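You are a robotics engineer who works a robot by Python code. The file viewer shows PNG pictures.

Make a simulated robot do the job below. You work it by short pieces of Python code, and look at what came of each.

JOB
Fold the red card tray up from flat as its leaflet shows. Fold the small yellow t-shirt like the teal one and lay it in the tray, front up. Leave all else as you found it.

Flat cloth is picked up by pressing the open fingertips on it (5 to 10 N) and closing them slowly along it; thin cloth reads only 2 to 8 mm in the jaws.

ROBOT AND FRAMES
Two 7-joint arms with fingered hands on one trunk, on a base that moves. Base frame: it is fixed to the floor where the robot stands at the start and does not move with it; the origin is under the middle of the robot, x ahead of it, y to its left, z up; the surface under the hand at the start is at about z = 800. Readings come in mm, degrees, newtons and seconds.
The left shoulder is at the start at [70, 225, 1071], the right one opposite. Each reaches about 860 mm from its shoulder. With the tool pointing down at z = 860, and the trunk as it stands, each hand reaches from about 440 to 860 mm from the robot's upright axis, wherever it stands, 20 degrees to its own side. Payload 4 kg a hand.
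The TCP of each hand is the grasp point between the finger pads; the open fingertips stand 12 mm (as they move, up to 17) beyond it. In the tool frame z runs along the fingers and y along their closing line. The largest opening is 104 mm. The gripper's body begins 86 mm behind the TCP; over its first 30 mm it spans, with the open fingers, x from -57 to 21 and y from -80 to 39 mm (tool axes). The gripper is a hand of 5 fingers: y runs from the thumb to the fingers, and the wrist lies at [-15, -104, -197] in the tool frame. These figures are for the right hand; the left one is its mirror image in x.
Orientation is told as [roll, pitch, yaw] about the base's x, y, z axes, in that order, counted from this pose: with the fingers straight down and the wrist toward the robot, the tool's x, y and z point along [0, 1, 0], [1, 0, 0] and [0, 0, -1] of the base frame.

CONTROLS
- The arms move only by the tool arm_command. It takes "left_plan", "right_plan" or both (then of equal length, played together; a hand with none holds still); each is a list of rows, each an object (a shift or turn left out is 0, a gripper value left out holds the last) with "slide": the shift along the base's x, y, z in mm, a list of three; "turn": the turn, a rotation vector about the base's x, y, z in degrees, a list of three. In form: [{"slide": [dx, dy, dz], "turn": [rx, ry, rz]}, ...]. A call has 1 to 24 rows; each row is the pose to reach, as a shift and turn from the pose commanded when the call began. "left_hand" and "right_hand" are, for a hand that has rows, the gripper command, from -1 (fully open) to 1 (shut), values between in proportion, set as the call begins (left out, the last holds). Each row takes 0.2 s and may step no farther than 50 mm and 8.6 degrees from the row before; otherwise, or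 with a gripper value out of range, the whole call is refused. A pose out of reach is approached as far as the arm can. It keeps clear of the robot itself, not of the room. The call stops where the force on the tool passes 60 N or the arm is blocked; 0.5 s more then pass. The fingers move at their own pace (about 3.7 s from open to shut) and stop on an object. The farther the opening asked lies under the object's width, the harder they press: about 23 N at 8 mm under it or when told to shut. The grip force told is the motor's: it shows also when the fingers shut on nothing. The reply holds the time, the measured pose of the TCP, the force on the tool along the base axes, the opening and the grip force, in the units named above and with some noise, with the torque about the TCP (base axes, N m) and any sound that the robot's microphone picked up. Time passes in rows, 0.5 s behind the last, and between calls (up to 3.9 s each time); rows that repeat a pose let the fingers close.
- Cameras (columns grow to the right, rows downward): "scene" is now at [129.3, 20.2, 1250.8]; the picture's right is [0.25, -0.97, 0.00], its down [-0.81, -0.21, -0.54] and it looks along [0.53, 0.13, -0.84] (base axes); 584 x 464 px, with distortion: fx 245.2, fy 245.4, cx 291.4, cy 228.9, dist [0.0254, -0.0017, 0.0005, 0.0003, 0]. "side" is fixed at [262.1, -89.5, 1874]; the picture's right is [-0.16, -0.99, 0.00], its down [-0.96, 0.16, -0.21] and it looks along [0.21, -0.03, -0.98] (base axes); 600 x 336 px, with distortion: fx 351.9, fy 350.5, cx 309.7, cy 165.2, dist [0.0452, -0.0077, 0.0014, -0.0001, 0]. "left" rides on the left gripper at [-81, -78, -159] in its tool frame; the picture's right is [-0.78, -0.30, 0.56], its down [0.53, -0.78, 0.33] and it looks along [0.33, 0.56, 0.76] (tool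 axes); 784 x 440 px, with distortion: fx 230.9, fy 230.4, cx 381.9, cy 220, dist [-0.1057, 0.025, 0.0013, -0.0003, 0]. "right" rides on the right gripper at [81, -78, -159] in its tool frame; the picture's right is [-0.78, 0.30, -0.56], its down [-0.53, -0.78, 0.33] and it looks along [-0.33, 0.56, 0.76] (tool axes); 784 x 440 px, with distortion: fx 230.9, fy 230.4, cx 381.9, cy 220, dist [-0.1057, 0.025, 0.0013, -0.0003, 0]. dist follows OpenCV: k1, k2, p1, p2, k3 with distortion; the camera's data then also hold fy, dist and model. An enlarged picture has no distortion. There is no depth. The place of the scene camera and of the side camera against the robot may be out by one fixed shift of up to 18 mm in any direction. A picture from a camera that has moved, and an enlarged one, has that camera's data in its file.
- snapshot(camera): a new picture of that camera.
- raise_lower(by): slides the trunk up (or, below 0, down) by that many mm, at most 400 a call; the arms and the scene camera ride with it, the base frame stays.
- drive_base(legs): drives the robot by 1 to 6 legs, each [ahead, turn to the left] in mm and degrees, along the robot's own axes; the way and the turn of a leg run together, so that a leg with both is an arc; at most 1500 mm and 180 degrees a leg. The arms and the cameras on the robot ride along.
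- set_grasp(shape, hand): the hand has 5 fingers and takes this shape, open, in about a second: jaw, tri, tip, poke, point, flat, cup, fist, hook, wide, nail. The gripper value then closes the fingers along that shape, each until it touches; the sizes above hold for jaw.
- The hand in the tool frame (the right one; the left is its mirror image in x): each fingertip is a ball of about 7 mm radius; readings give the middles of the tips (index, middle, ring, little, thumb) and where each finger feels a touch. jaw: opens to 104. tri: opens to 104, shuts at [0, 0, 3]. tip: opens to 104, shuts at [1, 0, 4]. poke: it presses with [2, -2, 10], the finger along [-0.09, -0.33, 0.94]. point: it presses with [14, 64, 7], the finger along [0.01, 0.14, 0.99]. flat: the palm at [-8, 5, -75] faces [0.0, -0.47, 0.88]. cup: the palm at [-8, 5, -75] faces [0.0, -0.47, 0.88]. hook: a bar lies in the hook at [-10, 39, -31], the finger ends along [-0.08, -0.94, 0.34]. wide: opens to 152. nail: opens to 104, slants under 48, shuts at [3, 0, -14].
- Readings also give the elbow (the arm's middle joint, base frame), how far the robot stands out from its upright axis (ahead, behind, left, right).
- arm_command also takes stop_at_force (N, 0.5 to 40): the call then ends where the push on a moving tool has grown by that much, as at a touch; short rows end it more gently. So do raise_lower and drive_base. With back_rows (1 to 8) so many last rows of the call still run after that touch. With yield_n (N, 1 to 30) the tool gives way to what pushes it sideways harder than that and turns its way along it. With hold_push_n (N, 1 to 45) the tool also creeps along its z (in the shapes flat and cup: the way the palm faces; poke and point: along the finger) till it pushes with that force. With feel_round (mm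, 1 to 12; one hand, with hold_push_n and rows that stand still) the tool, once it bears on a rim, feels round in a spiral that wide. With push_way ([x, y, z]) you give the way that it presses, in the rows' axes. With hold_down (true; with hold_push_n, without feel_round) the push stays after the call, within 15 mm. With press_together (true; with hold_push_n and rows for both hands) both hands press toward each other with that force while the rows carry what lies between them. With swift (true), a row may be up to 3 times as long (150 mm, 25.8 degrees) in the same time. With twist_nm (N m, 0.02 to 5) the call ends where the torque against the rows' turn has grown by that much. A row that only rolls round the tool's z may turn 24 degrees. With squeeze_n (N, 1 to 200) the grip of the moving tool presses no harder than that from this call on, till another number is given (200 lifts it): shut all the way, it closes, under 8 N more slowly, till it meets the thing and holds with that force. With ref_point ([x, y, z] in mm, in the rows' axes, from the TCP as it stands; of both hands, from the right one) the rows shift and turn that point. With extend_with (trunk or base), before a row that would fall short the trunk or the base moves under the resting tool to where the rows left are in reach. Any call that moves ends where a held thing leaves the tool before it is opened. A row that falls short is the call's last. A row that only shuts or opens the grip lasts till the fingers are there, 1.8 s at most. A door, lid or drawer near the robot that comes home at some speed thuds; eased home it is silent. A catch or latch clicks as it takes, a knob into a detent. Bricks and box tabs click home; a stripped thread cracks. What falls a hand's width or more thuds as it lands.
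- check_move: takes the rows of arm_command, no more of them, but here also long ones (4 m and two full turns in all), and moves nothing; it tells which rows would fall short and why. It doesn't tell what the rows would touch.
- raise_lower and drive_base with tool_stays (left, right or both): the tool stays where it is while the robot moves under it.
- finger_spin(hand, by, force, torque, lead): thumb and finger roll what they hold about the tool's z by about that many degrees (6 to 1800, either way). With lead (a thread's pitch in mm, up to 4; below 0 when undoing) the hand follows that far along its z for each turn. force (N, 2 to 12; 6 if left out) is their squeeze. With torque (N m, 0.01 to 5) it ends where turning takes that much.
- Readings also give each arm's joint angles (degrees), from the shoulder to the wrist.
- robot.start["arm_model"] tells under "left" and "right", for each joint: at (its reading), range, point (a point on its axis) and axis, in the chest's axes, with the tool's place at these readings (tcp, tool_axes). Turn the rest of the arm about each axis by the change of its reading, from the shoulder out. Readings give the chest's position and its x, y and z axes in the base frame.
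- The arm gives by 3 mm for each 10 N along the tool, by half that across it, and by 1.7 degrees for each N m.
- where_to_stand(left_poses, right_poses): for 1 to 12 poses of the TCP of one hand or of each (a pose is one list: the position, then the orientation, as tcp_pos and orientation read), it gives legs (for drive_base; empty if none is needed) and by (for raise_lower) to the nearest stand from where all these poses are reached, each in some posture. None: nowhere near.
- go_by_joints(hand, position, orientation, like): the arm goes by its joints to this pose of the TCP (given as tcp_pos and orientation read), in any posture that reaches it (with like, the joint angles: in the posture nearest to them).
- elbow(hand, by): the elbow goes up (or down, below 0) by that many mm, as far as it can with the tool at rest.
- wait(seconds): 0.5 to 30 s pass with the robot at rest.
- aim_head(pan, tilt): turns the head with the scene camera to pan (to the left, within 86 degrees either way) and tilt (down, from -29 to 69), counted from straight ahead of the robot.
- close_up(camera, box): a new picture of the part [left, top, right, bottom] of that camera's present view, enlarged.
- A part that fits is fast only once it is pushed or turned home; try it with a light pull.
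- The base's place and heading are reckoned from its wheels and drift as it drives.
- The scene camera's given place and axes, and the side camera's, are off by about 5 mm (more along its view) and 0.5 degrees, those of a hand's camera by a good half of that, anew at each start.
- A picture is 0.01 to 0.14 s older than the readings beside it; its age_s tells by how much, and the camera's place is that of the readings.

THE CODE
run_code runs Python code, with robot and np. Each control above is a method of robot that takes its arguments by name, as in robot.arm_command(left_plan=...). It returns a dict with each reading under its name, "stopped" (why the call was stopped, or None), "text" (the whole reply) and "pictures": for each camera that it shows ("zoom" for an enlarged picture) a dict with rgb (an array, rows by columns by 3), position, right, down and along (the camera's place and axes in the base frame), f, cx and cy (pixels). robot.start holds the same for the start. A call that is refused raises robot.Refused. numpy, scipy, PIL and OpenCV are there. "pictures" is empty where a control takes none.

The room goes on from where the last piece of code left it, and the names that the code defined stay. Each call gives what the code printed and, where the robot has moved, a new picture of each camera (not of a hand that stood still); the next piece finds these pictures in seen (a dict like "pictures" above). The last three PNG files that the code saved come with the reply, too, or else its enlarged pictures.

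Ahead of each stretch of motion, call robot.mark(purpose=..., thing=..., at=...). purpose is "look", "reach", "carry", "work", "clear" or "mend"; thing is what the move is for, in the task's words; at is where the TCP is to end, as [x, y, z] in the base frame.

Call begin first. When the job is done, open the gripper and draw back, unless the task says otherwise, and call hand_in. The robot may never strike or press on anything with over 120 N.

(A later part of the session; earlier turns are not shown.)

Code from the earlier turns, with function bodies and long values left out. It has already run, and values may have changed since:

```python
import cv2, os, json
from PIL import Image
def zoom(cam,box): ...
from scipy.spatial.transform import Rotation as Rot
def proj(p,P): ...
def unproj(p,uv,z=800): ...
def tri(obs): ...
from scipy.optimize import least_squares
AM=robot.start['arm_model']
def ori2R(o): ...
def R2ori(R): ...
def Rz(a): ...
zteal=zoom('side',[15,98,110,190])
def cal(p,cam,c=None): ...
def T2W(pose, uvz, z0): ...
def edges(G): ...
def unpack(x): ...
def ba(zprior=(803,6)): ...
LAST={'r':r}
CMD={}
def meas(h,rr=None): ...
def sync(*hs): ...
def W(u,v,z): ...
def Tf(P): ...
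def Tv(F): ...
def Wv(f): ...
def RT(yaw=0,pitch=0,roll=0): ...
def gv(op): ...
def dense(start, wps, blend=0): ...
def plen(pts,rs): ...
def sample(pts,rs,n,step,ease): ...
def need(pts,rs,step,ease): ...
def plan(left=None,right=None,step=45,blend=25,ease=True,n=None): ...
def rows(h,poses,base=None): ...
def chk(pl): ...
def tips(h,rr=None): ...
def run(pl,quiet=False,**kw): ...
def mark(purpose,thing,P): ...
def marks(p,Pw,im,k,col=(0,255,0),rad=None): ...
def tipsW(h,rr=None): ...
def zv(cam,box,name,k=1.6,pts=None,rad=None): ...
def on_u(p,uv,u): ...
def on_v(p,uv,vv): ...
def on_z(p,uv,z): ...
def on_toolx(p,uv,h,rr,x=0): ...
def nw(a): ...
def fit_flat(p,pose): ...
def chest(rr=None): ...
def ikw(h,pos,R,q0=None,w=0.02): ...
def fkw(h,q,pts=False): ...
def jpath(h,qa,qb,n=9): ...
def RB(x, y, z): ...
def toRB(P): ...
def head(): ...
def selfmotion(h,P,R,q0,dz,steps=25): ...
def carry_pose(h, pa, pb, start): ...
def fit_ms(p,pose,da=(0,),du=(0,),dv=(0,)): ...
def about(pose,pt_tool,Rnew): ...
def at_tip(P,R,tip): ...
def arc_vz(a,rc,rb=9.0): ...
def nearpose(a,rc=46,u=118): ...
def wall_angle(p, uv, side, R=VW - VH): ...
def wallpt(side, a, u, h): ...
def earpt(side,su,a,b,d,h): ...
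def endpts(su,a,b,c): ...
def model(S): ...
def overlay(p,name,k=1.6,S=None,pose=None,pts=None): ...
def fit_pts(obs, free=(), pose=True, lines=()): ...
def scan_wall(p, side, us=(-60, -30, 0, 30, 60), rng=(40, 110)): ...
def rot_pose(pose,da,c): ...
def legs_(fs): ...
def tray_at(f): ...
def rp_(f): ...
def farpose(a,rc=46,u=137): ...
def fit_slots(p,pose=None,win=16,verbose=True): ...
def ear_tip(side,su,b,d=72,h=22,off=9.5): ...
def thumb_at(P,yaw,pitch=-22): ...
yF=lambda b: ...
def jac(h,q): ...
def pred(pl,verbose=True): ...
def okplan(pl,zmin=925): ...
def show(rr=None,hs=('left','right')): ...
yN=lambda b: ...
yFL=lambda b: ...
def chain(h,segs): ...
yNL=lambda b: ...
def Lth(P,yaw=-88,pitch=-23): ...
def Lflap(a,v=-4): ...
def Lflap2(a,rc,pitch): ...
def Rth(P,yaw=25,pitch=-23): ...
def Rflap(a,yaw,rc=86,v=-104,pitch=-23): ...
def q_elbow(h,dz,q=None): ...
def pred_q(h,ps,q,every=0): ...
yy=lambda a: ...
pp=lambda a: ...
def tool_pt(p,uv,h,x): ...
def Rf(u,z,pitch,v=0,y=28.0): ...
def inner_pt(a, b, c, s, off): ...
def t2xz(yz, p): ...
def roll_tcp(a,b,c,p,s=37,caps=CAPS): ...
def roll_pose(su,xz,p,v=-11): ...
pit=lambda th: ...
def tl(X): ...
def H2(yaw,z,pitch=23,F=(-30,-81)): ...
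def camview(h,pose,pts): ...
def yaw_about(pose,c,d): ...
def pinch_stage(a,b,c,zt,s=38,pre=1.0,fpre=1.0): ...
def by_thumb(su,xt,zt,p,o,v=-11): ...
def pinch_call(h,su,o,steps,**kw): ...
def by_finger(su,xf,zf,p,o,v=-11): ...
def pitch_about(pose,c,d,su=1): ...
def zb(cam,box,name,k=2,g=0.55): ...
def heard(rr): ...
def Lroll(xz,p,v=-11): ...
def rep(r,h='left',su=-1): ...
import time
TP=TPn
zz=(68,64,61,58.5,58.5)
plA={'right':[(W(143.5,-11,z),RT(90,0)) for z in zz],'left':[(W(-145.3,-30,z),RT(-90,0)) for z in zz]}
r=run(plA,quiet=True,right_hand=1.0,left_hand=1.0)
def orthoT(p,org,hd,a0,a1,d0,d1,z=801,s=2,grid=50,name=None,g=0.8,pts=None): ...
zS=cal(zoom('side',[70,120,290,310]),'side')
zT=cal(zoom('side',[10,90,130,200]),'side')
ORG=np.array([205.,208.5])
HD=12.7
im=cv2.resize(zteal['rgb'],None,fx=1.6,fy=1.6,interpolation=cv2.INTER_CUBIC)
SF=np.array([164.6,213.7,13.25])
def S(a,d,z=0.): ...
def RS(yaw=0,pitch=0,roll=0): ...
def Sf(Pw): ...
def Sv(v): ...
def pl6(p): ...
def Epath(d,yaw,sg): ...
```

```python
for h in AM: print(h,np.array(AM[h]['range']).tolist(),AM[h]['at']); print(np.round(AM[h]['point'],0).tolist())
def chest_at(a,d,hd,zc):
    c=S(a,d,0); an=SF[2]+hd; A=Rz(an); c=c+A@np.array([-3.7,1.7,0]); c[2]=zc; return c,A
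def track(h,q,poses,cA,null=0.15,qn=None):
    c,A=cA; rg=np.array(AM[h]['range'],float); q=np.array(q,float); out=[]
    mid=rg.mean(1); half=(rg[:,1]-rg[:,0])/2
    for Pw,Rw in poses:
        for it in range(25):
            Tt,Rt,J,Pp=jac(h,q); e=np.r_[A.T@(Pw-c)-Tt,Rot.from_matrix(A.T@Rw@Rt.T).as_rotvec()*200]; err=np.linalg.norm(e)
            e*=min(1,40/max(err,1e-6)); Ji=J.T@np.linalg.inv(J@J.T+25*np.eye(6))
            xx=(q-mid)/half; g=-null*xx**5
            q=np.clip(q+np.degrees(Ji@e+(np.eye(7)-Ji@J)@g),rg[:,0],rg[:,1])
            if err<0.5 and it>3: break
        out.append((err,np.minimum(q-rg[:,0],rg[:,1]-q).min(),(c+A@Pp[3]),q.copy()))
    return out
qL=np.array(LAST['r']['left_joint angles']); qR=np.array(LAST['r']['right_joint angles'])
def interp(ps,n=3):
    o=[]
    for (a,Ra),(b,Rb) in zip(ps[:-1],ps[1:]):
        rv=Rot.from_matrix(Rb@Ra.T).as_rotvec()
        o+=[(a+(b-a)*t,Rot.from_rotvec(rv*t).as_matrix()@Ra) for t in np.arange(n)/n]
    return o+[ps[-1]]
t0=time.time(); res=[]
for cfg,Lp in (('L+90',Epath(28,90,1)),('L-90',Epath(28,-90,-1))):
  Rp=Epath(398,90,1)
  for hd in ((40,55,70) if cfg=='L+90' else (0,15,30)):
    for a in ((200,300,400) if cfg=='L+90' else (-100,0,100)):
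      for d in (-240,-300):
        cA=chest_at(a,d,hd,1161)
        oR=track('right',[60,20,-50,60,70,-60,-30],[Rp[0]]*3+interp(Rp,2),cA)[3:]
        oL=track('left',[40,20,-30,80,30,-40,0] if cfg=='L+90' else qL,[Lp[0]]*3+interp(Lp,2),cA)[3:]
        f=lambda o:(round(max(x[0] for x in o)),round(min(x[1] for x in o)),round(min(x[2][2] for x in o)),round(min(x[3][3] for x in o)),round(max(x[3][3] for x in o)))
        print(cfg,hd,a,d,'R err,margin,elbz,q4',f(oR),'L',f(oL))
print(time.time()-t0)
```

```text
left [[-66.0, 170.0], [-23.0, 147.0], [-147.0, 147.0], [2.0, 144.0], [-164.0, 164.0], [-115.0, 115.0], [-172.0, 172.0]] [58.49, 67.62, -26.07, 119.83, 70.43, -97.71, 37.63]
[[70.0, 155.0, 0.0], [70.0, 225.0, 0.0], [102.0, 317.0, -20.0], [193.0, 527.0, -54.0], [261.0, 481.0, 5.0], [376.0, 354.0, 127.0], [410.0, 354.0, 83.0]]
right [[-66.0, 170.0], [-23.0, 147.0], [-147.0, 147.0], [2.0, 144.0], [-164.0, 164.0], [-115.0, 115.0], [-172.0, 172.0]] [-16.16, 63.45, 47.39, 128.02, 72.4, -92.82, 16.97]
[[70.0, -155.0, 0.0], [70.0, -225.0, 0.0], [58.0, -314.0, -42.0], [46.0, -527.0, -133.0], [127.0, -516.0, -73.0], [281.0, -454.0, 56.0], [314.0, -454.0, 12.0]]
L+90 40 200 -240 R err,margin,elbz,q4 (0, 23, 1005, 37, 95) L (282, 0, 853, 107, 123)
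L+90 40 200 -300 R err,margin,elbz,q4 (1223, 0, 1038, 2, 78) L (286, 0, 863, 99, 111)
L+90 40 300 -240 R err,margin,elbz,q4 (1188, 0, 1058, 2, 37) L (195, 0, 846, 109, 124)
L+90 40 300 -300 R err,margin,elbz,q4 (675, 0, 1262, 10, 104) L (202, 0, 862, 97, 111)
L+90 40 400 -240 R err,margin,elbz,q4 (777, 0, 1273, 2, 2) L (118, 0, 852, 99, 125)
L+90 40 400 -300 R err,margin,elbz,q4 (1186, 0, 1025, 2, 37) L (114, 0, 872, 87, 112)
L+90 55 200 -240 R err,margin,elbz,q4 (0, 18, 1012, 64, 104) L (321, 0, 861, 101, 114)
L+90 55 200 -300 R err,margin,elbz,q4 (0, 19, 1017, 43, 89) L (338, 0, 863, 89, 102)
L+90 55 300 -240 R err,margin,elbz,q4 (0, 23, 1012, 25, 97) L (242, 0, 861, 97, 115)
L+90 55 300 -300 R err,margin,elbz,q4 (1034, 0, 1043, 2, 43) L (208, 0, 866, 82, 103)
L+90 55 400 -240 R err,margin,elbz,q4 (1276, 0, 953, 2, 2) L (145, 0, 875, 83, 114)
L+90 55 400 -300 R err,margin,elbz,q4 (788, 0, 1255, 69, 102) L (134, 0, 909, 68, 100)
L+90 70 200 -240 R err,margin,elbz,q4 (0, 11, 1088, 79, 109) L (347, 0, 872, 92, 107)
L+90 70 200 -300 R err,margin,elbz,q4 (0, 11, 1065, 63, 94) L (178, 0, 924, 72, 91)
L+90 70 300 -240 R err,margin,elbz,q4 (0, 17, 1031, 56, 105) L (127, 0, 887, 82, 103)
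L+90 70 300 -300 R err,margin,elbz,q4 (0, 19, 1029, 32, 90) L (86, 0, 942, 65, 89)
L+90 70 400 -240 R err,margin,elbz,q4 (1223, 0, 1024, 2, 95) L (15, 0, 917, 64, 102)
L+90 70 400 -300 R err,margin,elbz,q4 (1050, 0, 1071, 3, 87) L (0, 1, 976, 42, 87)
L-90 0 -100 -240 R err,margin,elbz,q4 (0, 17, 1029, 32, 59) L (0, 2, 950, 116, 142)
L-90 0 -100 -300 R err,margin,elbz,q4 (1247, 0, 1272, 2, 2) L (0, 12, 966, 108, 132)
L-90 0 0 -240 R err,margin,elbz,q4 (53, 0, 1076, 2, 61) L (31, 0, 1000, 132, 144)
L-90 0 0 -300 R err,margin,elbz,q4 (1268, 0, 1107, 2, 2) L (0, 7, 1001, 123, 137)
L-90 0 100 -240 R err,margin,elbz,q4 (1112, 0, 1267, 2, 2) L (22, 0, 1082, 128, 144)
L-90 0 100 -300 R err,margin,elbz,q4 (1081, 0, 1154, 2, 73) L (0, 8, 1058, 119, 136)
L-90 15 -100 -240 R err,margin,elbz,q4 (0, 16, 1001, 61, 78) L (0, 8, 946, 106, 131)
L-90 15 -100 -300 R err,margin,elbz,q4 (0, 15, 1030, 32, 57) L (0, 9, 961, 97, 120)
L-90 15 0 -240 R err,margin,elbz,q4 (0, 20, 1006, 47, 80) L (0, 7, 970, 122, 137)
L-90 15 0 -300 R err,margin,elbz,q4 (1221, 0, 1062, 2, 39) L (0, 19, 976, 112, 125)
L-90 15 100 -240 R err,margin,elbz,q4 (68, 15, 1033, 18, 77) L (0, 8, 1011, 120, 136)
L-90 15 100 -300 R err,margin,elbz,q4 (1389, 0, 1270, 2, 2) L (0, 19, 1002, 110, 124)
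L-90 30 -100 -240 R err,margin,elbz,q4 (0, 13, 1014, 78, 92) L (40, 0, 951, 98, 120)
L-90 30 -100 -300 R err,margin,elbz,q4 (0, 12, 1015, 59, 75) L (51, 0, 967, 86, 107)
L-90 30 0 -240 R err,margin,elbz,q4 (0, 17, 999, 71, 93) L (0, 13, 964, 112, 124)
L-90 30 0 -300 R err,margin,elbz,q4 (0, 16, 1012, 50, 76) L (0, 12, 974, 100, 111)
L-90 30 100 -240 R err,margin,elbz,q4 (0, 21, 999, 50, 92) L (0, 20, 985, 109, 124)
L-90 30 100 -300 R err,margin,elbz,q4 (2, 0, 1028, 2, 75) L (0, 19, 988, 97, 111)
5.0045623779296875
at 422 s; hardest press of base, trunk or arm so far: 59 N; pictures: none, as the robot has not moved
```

```python
def drive_sim(p,legs):
    x,y,h=p; tr=[(x,y,h)]
    for s,t in legs:
        n=40
        for i in range(n):
            hm=np.radians(h+t/n/2); x+=s/n*np.cos(hm); y+=s/n*np.sin(hm); h+=t/n; tr.append((x,y,h))
    return np.array(tr)
def base(): return np.array(LAST['r']['robot x, y, heading'],float)
def reloc(pose,frm,to):   # a pose riding on the robot, from base pose frm to base pose to
    Rr=Rz(to[2]-frm[2]); return (np.r_[to[:2],0]+Rr@(pose[0]-np.r_[frm[:2],0]),Rr@pose[1])
goalB=np.r_[S(45,-258)[:2],SF[2]+30]
def legs_for(goal,s1,s3):
    def f(x):
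        e=drive_sim(base(),[(s1,x[0]),(x[1],0),(s3,x[2])])[-1]-goal; return e*[1,1,5]
    x=least_squares(f,[80,600,-60]).x; return [[s1,round(x[0],1)],[round(x[1],1),0],[s3,round(x[2],1)]]
legs=legs_for(goalB,60,90); tr=drive_sim(base(),legs); print(legs, 'max d',Sf(np.c_[tr[:,:2],np.zeros(len(tr))])[:,1].max())
hovR=(S(-90,385,125),RS(90,-1)); hovL=(S(-90,30,125),RS(-90,-1))
tR=reloc(hovR,goalB,base()); tL=reloc(hovL,goalB,base())
print(Tf(tR[0]),Tf(tL[0]),toRB(tR[0]),toRB(tL[0]))
swR=np.array([Sf(reloc((hovR[0]+hovR[1]@[-58,0,0],hovR[1]),goalB,b)[0]) for b in tr]); print('R far side max d',swR[:,1].max(),swR[swR[:,1].argmax()])
plA=plan(right=[(W(143.5,-11,100),RT(90,0)),tR],left=[(W(-145.3,-30,100),RT(-90,0)),tL],blend=25)
print(len(plA['left']),okplan(plA))
for h,Pp,q0 in (('right',Epath(398,90,1),qR),('left',Epath(24,-90,-1),qL)):
    o=track(h,q0,[Pp[0]]*3+interp(Pp,2),chest_at(45,-258,30,1161))[3:]
    for x in o: print(h,round(x[0],1),round(x[1]),Sf(x[2]).round(),x[3].round())
```

```text
[[60, np.float64(80.8)], [np.float64(714.2), 0], [90, np.float64(-61.0)]] max d -257.85836152400344
[144.54885785  74.04022797 122.7       ] [  37.14702041 -264.32325308  122.7       ] [ 626.14952125 -206.33518284  122.7       ] [318.9178346  -28.44744449 122.7       ]
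R far side max d 443.25918126455656 [-89.31672811 443.25918126 125.        ]
 forecast left elbow z min/max 1018.0 1050.0 end [ 223. -259. 1018.] q2 max 30.0 q end [ 61.  25. -67. 119.  92. -79. -33.]
 forecast right elbow z min/max 1086.0 1109.0 end [  510. -1001.  1109.] q2 max 51.0 q end [ 76.  46. -75.  78. 100. -60. -34.]
9 True
right 0.0 60 [252. 218. 247.] [ 63.  39. -70.  66.  96. -55. -45.]
right 0.0 43 [255. 236. 324.] [ 80.  42. -67.  74.  97. -72. -31.]
right 0.0 26 [206. 236. 422.] [101.  33. -64.  60. 101. -89. -28.]
right 0.0 34 [322. 220. 354.] [ 86.  54. -64.  81. 104. -81. -32.]
right 0.0 45 [405. 172. 323.] [ 69.  70. -63.  88. 109. -70. -46.]
right 0.2 45 [307. 219. 295.] [ 71.  50. -71.  81.  92. -70. -34.]
right 0.0 44 [169. 228. 275.] [ 73.  26. -77.  57.  83. -71. -32.]
left 0.0 31 [-418. -174.  174.] [ 51.  27. -76. 113.  81. -70. -43.]
left 0.0 22 [-440. -127.  268.] [ 71.  26. -63. 122. 102. -81. -27.]
left 0.0 24 [-431.  -96.  395.] [ 94.  21. -52. 109. 124. -91. -20.]
left 0.0 25 [-391.  -56.  354.] [ 88.  12. -67. 119. 107. -75. -12.]
left 0.0 21 [-318.  -17.  308.] [ 80.  -2. -84. 115.  86. -63.  -4.]
left 0.3 23 [-425. -122.  242.] [ 67.  23. -86. 121.  91. -54. -31.]
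left 0.3 34 [-463. -229.  205.] [ 53.  40. -79. 110. 111. -57. -70.]
at 422 s; hardest press of base, trunk or arm so far: 59 N; pictures: scene, side
```

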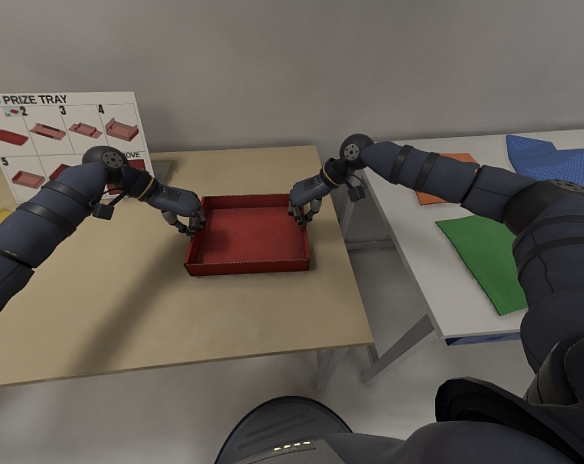

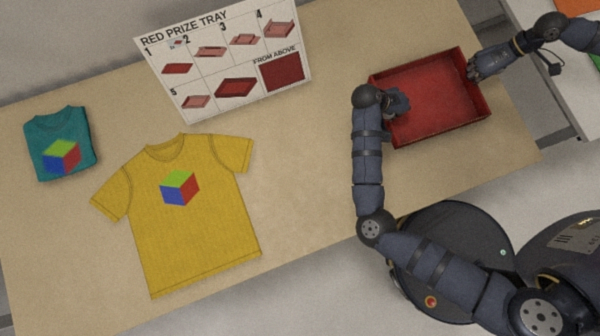

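```python
pre={'right':[(W(143.5,-11,z),RT(90,0)) for z in (55.5,54.5)],'left':[(W(-145.3,-30,z),RT(-90,0)) for z in (55.5,54.5)]}
mark('work','tops of the tray end walls: press home',W(143.5,-11,58))
r=run(pre,quiet=True); rep(r); rep(r,'right',1)
up={'right':[(W(143.5,-11,z),RT(90,0)) for z in (62,76)],'left':[(W(-145.3,-30,z),RT(-90,0)) for z in (62,76)]}
plA=plan(right=[(W(143.5,-11,100),RT(90,0)),tR],left=[(W(-145.3,-30,100),RT(-90,0)),tL],blend=20)
mark('clear','folded tray',tR[0])
if not r['stopped']:
    r=run(plA,quiet=True,left_hand=gv(46),right_hand=gv(46)); print(r['stopped'],heard(r),r['left_elbow'],r['right_elbow'],r['stands out'])
zs=zb('scene',[160,160,340,300],'/tmp/a.png',k=1.6)
```

```text
left open 0.0 F [-2.5  3.2 12.2] grip 2.8 idx (np.float64(4.6), np.float64(60.9)) mid (np.float64(5.8), np.float64(61.9)) ring (np.float64(8.1), np.float64(62.7)) th (np.float64(-4.9), np.float64(60.3)) touch [[-5.0, 0.1, 7.7], [7.4, -2.0, 9.2], None, None, None] stop None []
right open 0.0 F [ 0.6  1.  13.8] grip 4.6 idx (np.float64(9.1), np.float64(59.7)) mid (np.float64(7.1), np.float64(61.4)) ring (np.float64(4.9), np.float64(63.2)) th (np.float64(2.4), np.float64(60.8)) touch [None, [-5.5, -1.9, 5.6], None, None, None] stop None []
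None [] [225.0, -255.0, 1024.0] [510.0, -1002.0, 1106.0] [700.0, 270.0, 420.0, 520.0]
at 425 s; hardest press of base, trunk or arm so far: 59 N; pictures: scene, right, left, side, a.png
```

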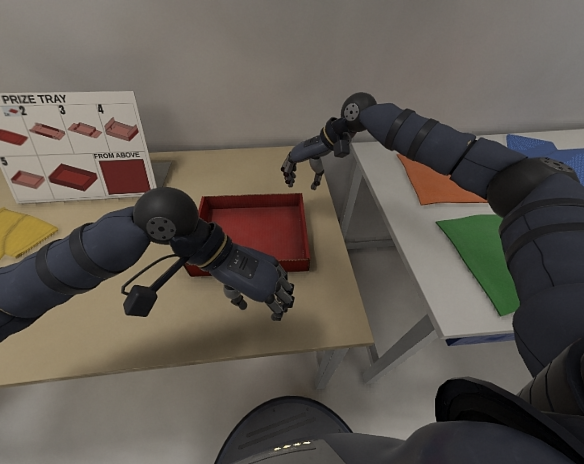

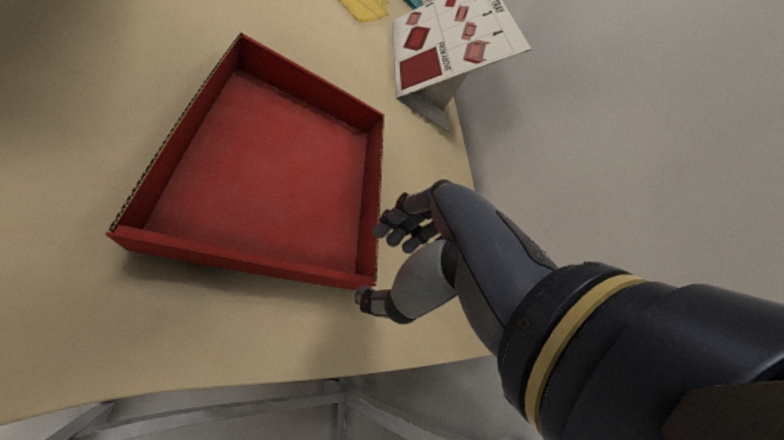

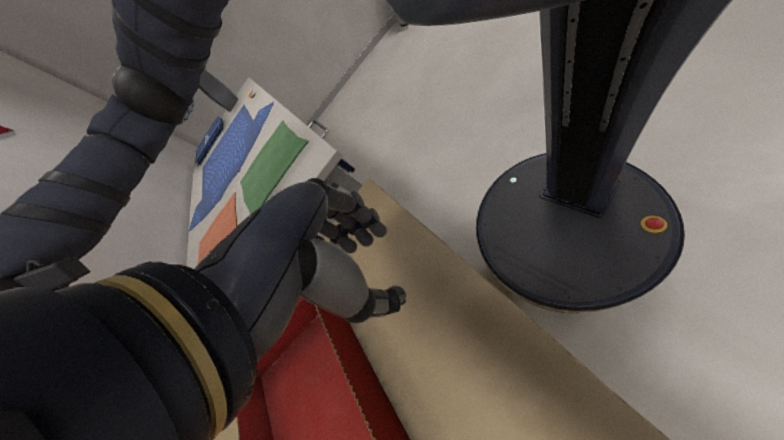

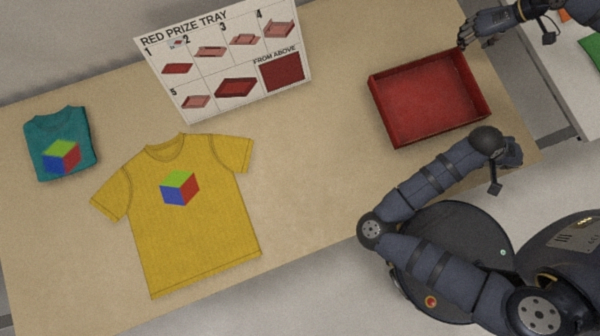

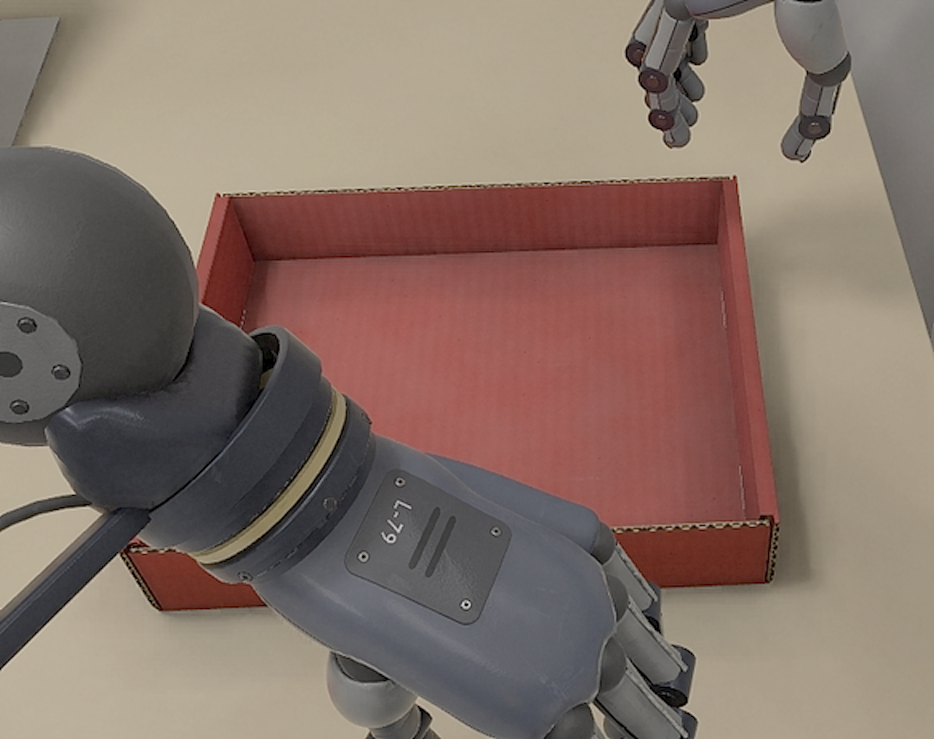

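```python
ztray_side=cal(zoom('side',[350,30,510,160]),'side')
legs=[[float(a),float(b)] for a,b in legs_for(goalB,60,90)]; print(legs)
b_before=base(); TP_before=TP.copy()
mark('reach','yellow t-shirt',hovR[0])
r=robot.drive_base(legs=legs); LAST['r']=r; sync(); print(r['text'][:1500])
print(Sf(CMD['right'][0]),Sf(CMD['left'][0]))
```

```text
[[60.0, 80.8], [714.2, 0.0], [90.0, -61.0]]
time_s: 435.1
left_tcp_pos: [164.6, 301.6, 925.0]
left_orientation: [0.2, -1.0, -77.5]
left_force: [-0.6, -0.1, -1.7]
left_wrist_torque: [-0.01, -0.21, 0.02]
left_opening: 45.8
left_gripper_force: 0.1
left_shape: jaw
left_fingertips: [[-5.4, 30.6, 3.7], [11.7, 29.8, 4.1], [28.2, 31.1, -0.2], [41.8, 32.9, -12.0], [-0.2, -31.5, 2.4]]
left_joint angles: [62.0, 25.4, -68.0, 119.3, 92.3, -77.5, -33.1]
left_elbow: [-72.0, 597.0, 1023.0]
right_tcp_pos: [511.4, 379.2, 924.3]
right_orientation: [0.1, -1.1, 102.5]
right_force: [1.1, 0.2, 0.0]
right_wrist_torque: [0.02, 0.03, 0.07]
right_opening: 45.2
right_gripper_force: 0.2
right_shape: jaw
right_fingertips: [[6.0, 30.0, 4.3], [-10.0, 30.2, 4.0], [-27.2, 30.4, 0.3], [-41.9, 31.2, -11.6], [0.1, -31.4, 2.3]]
right_joint angles: [77.0, 46.1, -76.3, 78.2, 100.8, -59.5, -34.2]
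right_elbow: [443.0, -15.0, 1110.0]
trunk travel left (down, up): [-655.0, 285.0]
robot x, y, heading: [-86.8, 107.9, 42.7]
stands out: [700.0, 270.0, 420.0, 520.0]
chest position: [-88.0, 107.2, 1160.1]
chest axes: [[0.7349, 0.6782, 0.0], [-0.6782, 0.7349, -0.0004], [-0.0003, 0.0003, 1.0]]
head pan, tilt: [-16.0, 50.0]
hardest press of base, trunk or arm so far: 59 N
stops so far: 1
[-81.6075717  375.50059153 124.3       ] [-85.56003682  20.14671436 125.        ]
at 435 s; hardest press of base, trunk or arm so far: 59 N; pictures: scene, right, left, side, 554_zoom.png
```

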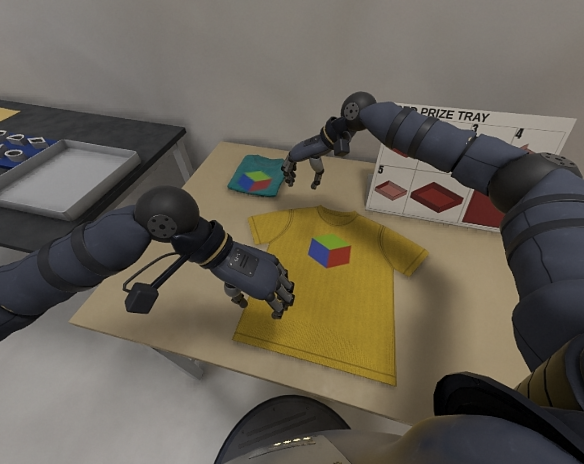

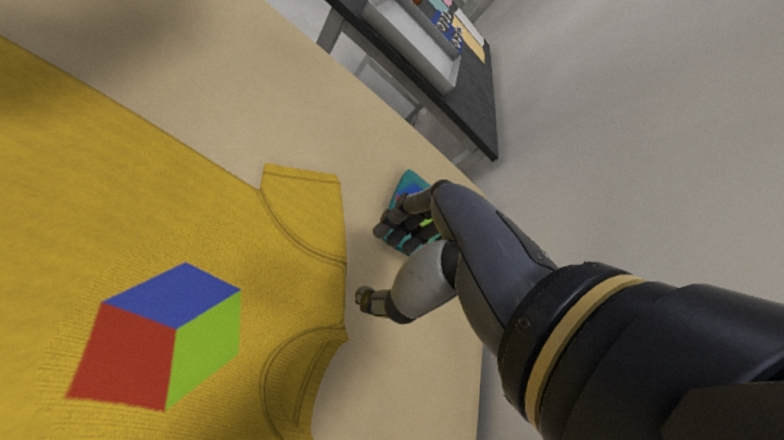

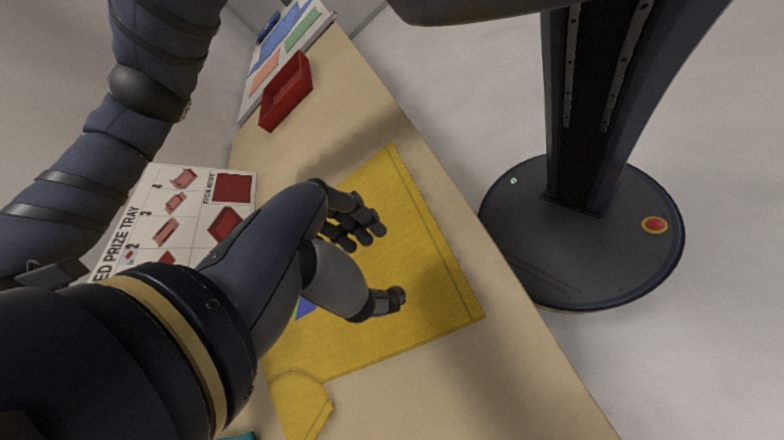

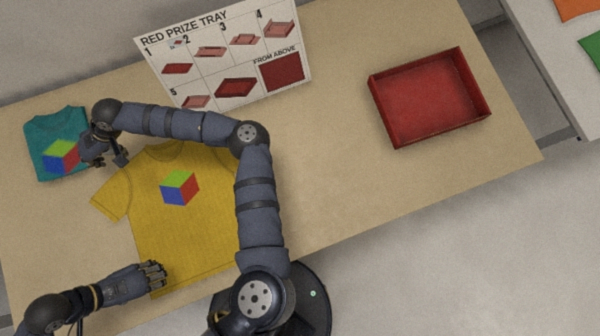

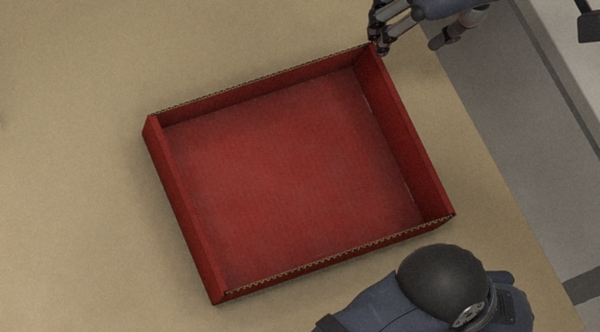

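```python
zc=cal(zoom('scene',[215,185,445,395]),'scene'); orthoT(zc,SF[:2],SF[2],-300,300,-60,500,s=1.8,name='/tmp/a.png')
pr_=cal(robot.snapshot(camera='right')['pictures']['right'],'right'); pl_=cal(robot.snapshot(camera='left')['pictures']['left'],'left')
i1=orthoT(pr_,SF[:2],SF[2],-300,100,180,500,s=1.8,name='/tmp/t1.png'); i2=orthoT(pl_,SF[:2],SF[2],-300,100,-60,180,s=1.8,name='/tmp/t2.png')
Image.fromarray(np.vstack([np.array(Image.open('/tmp/t1.png')),np.array(Image.open('/tmp/t2.png'))])).save('/tmp/b.png')
ps_=cal(robot.snapshot(camera='scene')['pictures']['scene'],'scene')
for z in (760,800,850): print(z,Sf(unproj(ps_,[(185,128),(70,322),(222,143),(138,152),(66,214),(0,245),(60,252)],z)).round()[:,:2].tolist())
X,e=tri([(ps_,(185,128)),(pr_,(497,157))]); print('black table far corner',Sf(X).round(),e)
zb('scene',[215,140,300,210],'/tmp/c.png',k=1.6)
```

```text
760 [[-752.0, 850.0], [-542.0, -51.0], [-526.0, 769.0], [-838.0, 614.0], [-834.0, 239.0], [-912.0, 91.0], [-729.0, 110.0]]
800 [[-700.0, 783.0], [-505.0, -57.0], [-489.0, 708.0], [-781.0, 563.0], [-777.0, 214.0], [-850.0, 76.0], [-679.0, 93.0]]
850 [[-635.0, 699.0], [-458.0, -64.0], [-444.0, 631.0], [-709.0, 499.0], [-705.0, 182.0], [-771.0, 56.0], [-616.0, 72.0]]
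black table far corner [-643.  708.   43.] [1.4, 1.4]
at 435 s; hardest press of base, trunk or arm so far: 59 N; pictures: t2.png, b.png, c.png
```

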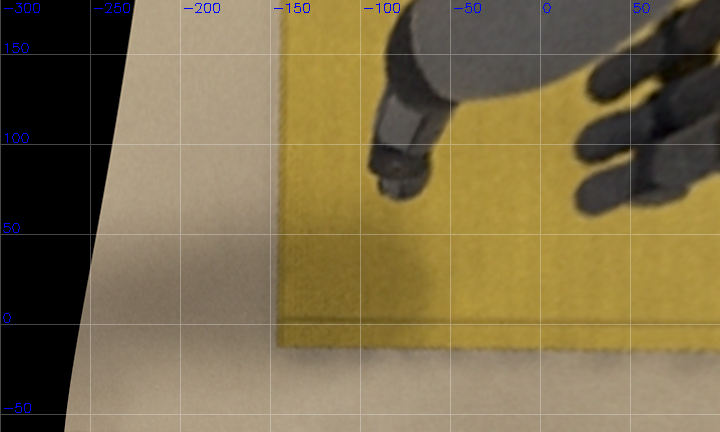

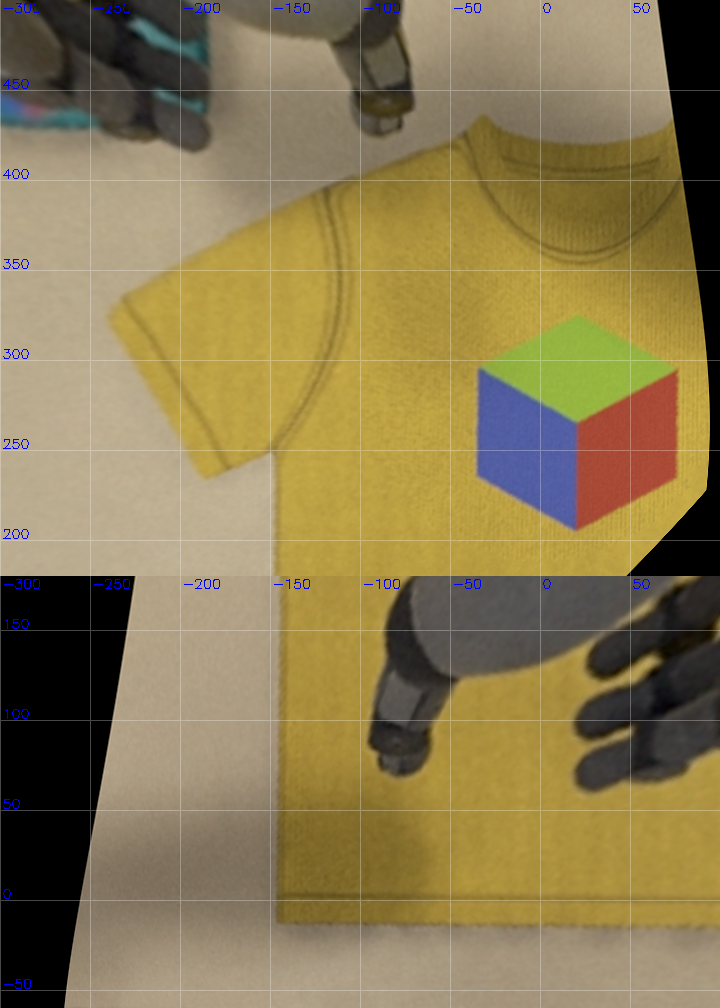

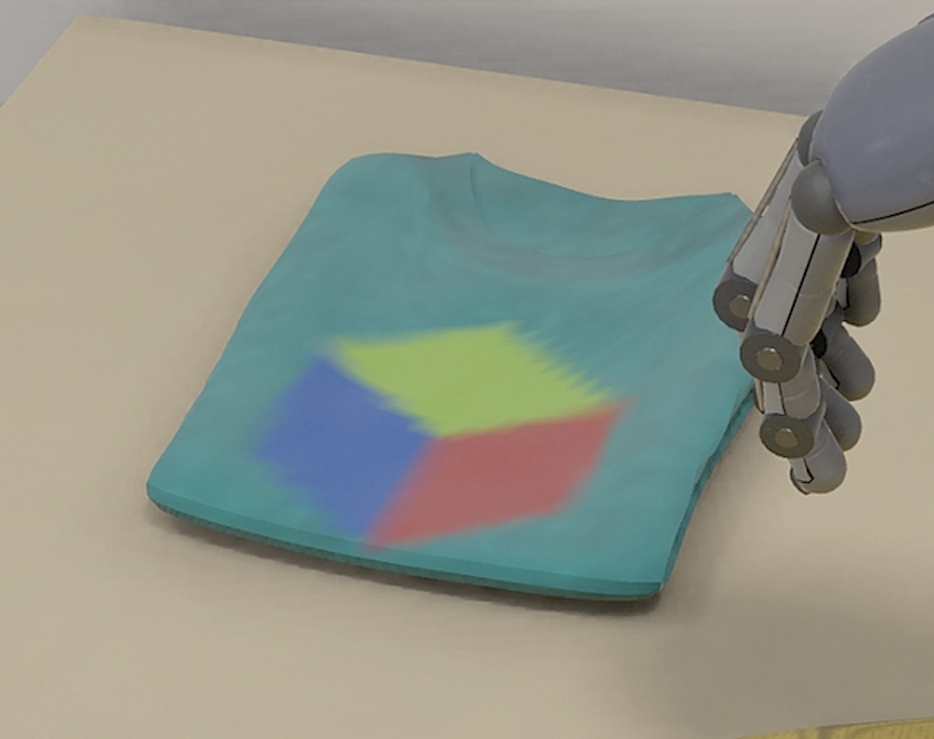

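```python
SF=np.r_[S(21,-13.5)[:2],SF[2]-0.15]
orthoT(zc,SF[:2],SF[2],-300,300,-60,500,z=802,s=1.6,name='/tmp/a.png',pts=[(-90,398),(-90,24)])
orthoT(pr_,SF[:2],SF[2],-300,100,180,500,z=802,s=1.8,name='/tmp/b.png',pts=[(-90,398)])
zb('right',[230,150,400,330],'/tmp/c.png',k=1.5,g=0.8)
print(Sf(np.r_[base()[:2],800]),base()[2]-SF[2])
# leaflet stand corners
print(Sf(unproj(ps_,[(366,211),(500,232)],800)).round())
```

```text
[  25.03124774 -255.39229057    0.        ] 29.6
[[ 91. 459.   0.]
 [467. 464.   0.]]
at 435 s; hardest press of base, trunk or arm so far: 59 N; pictures: a.png, b.png, c.png
```

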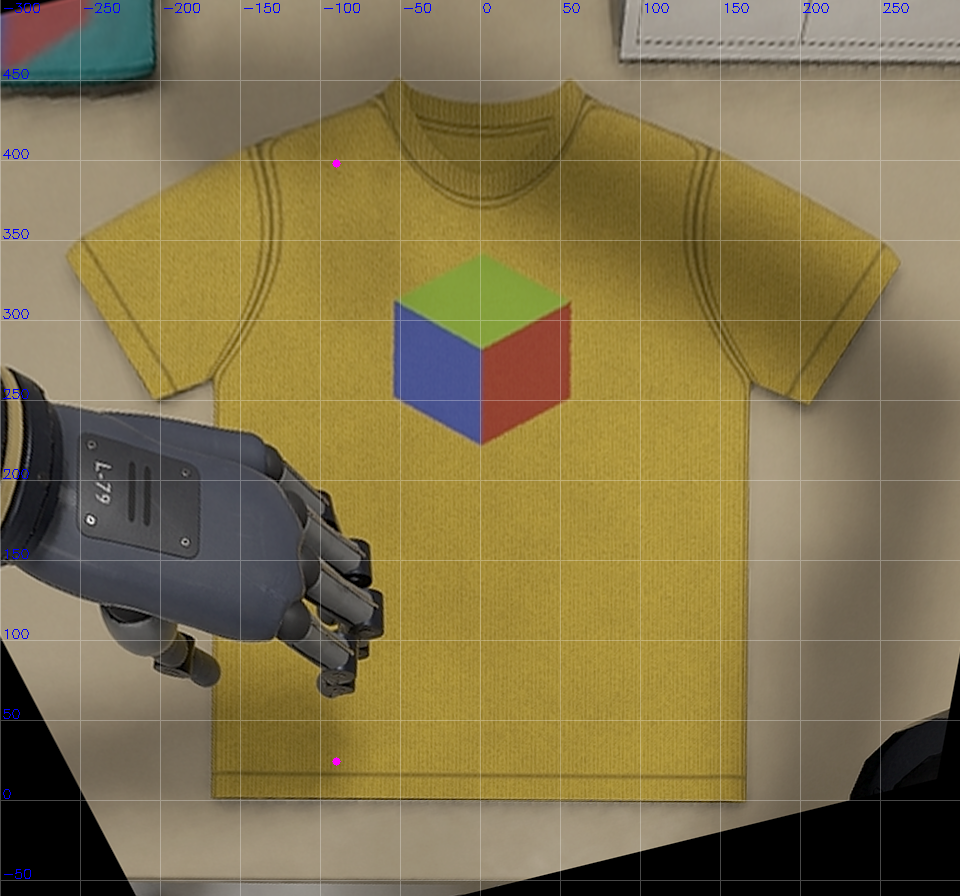

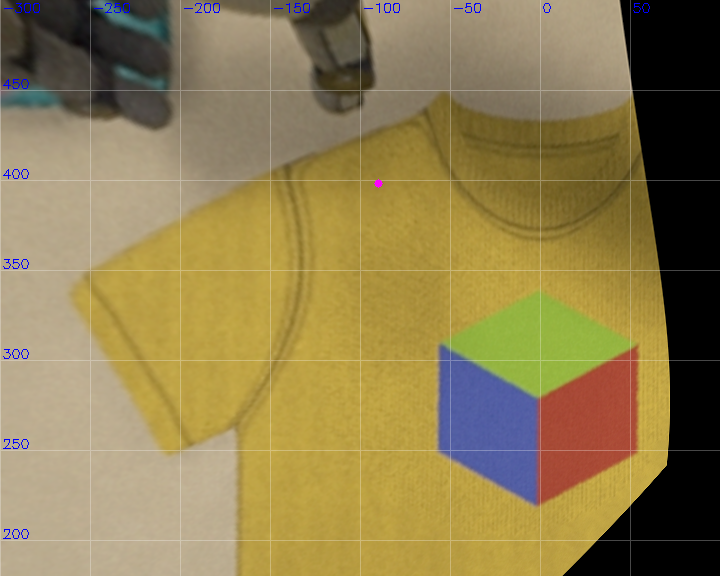

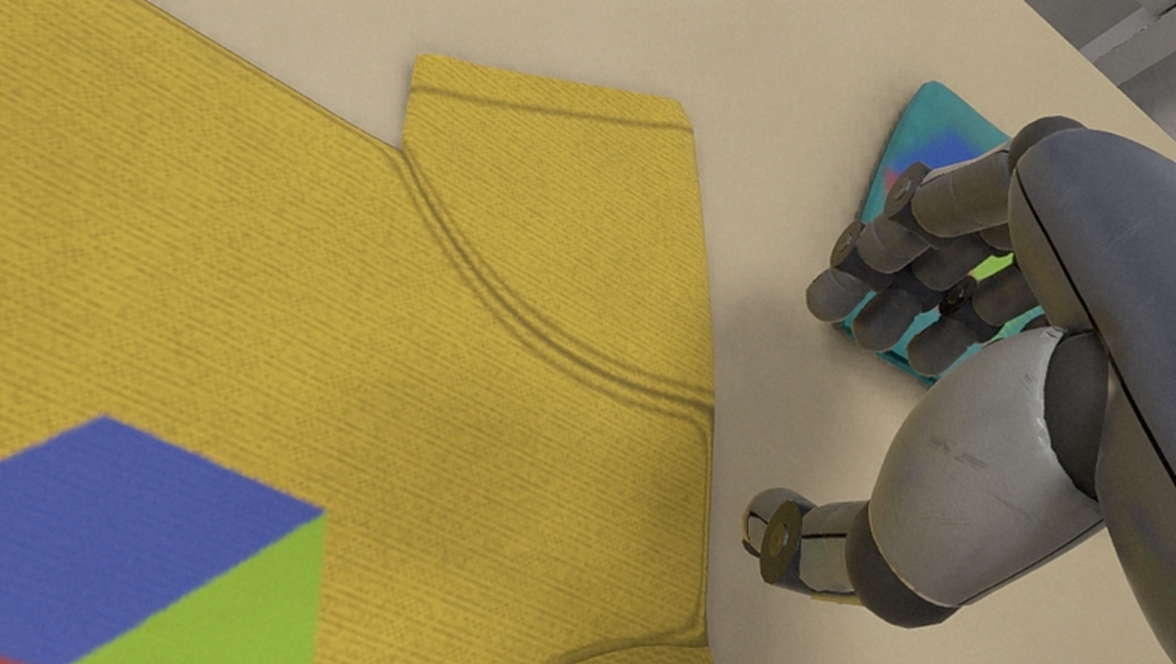

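```python
gR=(S(-91,399,14),RS(90,-1.5)); gL=(S(-91,23,14),RS(-90,-1.5))
plA=plan(right=[(S(-91,399,45),gR[1]),gR],left=[(S(-91,23,45),gL[1]),gL],blend=15,step=35)
ok=okplan(plA); print(len(plA['left']),ok)
def tipsS(h,rr=None):
    rr=LAST['r'] if rr is None else rr
    p,R=meas(h,rr); return Sf(p+np.array(rr[h+'_fingertips'])@R.T)
def repS(rr=None,hs=('left','right')):
    rr=LAST['r'] if rr is None else rr
    for h in hs:
        t=tipsS(h,rr).round(1)
        print(h,'tcp',Sf(meas(h,rr)[0]).round(1),'open',rr[h+'_opening'],'grip',rr[h+'_gripper_force'],'F',Sv(rr[h+'_force']).round(1),'idx',t[0],'mid',t[1],'th',t[4],'touch',[int(x is not None) for x in (rr.get(h+'_touch') or [])],'elb',Sf(np.array(rr[h+'_elbow'],float)).round())
    print('stop',rr['stopped'],heard(rr))
if ok:
    mark('reach','yellow t-shirt, left fold line',gR[0])
    r=run(plA,quiet=True); repS()
    if not r['stopped']:
        r=run({'right':[gR]*4,'left':[gL]*4},quiet=True,hold_push_n=7); repS()
```

```text
forecast left elbow z min/max 971.0 1014.0 end [-101.  576.  971.] q2 max 26.0 q end [ 51.  26. -77. 115.  80. -69. -40.]
 forecast right elbow z min/max 1063.0 1104.0 end [ 432.  -10. 1063.] q2 max 46.0 q end [ 66.  44. -77.  70. 103. -51. -47.]
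5 True
left tcp [-90.2  22.8  14.2] open 45.8 grip 0.1 F [-1.1  0.4  0. ] idx [-60.   16.5  10.4] mid [-60.3  34.5  10.8] th [-121.7   22.6   11. ] touch [] elb [-433. -163.  170.]
right tcp [-90.4 399.   13.8] open 45.4 grip 0.0 F [ 0.2  1.4 -0.3] idx [-120.5  393.    10.2] mid [-120.6  409.    10.5] th [-59.  398.9  10.7] touch [] elb [257. 223. 262.]
stop None []
left tcp [-90.2  23.   13.2] open 46.3 grip 0.0 F [-1.1  1.   6.9] idx [-60.   16.7   9.3] mid [-60.3  34.7   9.7] th [-121.6   22.8   10.2] touch [] elb [-433. -162.  170.]
right tcp [-90.6 399.4  13.3] open 45.1 grip 0.1 F [0.8 1.3 6.8] idx [-120.7  393.4    9.6] mid [-120.9  409.4   10. ] th [-58.7 400.   10.2] touch [] elb [256. 223. 262.]
stop None []
at 438 s; hardest press of base, trunk or arm so far: 59 N; pictures: scene, right, left, side
```

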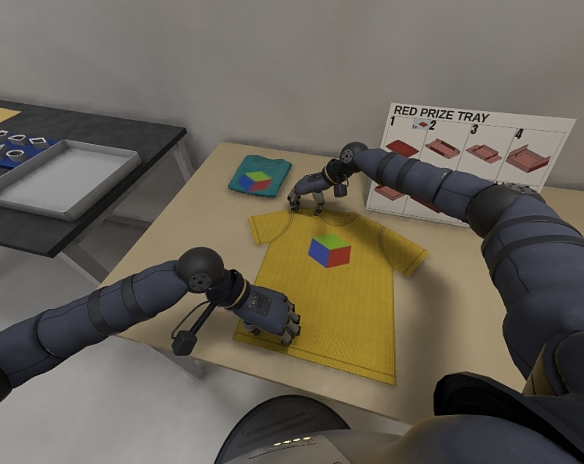

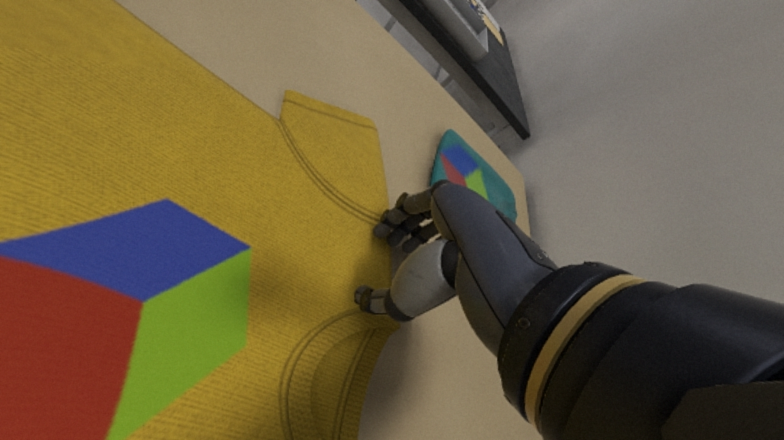

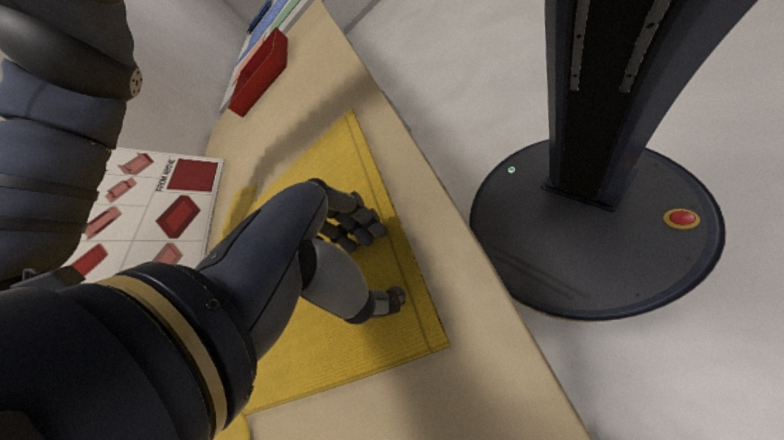

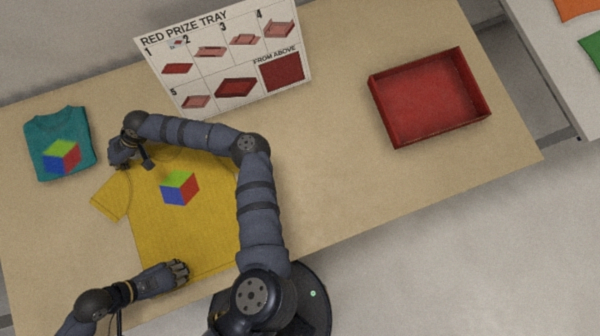

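```python
mark('work','yellow t-shirt: pinch up the left fold line',CMD['right'][0])
r=run({'right':[CMD['right']]*10,'left':[CMD['left']]*10},quiet=True,hold_push_n=7,left_hand=1.0,right_hand=1.0); repS()
zb('right',[300,170,470,340],'/tmp/a.png',k=1.4,g=0.8); zb('left',[300,170,470,340],'/tmp/b.png',k=1.4,g=0.8); zb('scene',[215,185,445,395],'/tmp/c.png',k=1.6,g=0.8)
```

```text
left tcp [-90.4  22.9  13.3] open 0.0 grip 22.7 F [-2.1  1.1  7. ] idx [-88.3  16.7   9.4] mid [-89.5  32.5   9.5] th [-102.4   23.8   10.4] touch [] elb [-433. -163.  170.]
right tcp [-91.  399.2  13.5] open 0.0 grip 22.9 F [0.6 1.5 7.4] idx [-92.2 392.9   9.3] mid [-94.1 405.3   8. ] th [-77.2 398.3   9.2] touch [] elb [256. 223. 261.]
stop None []
at 442 s; hardest press of base, trunk or arm so far: 59 N; pictures: scene, right, left, side, a.png, b.png, c.png
```

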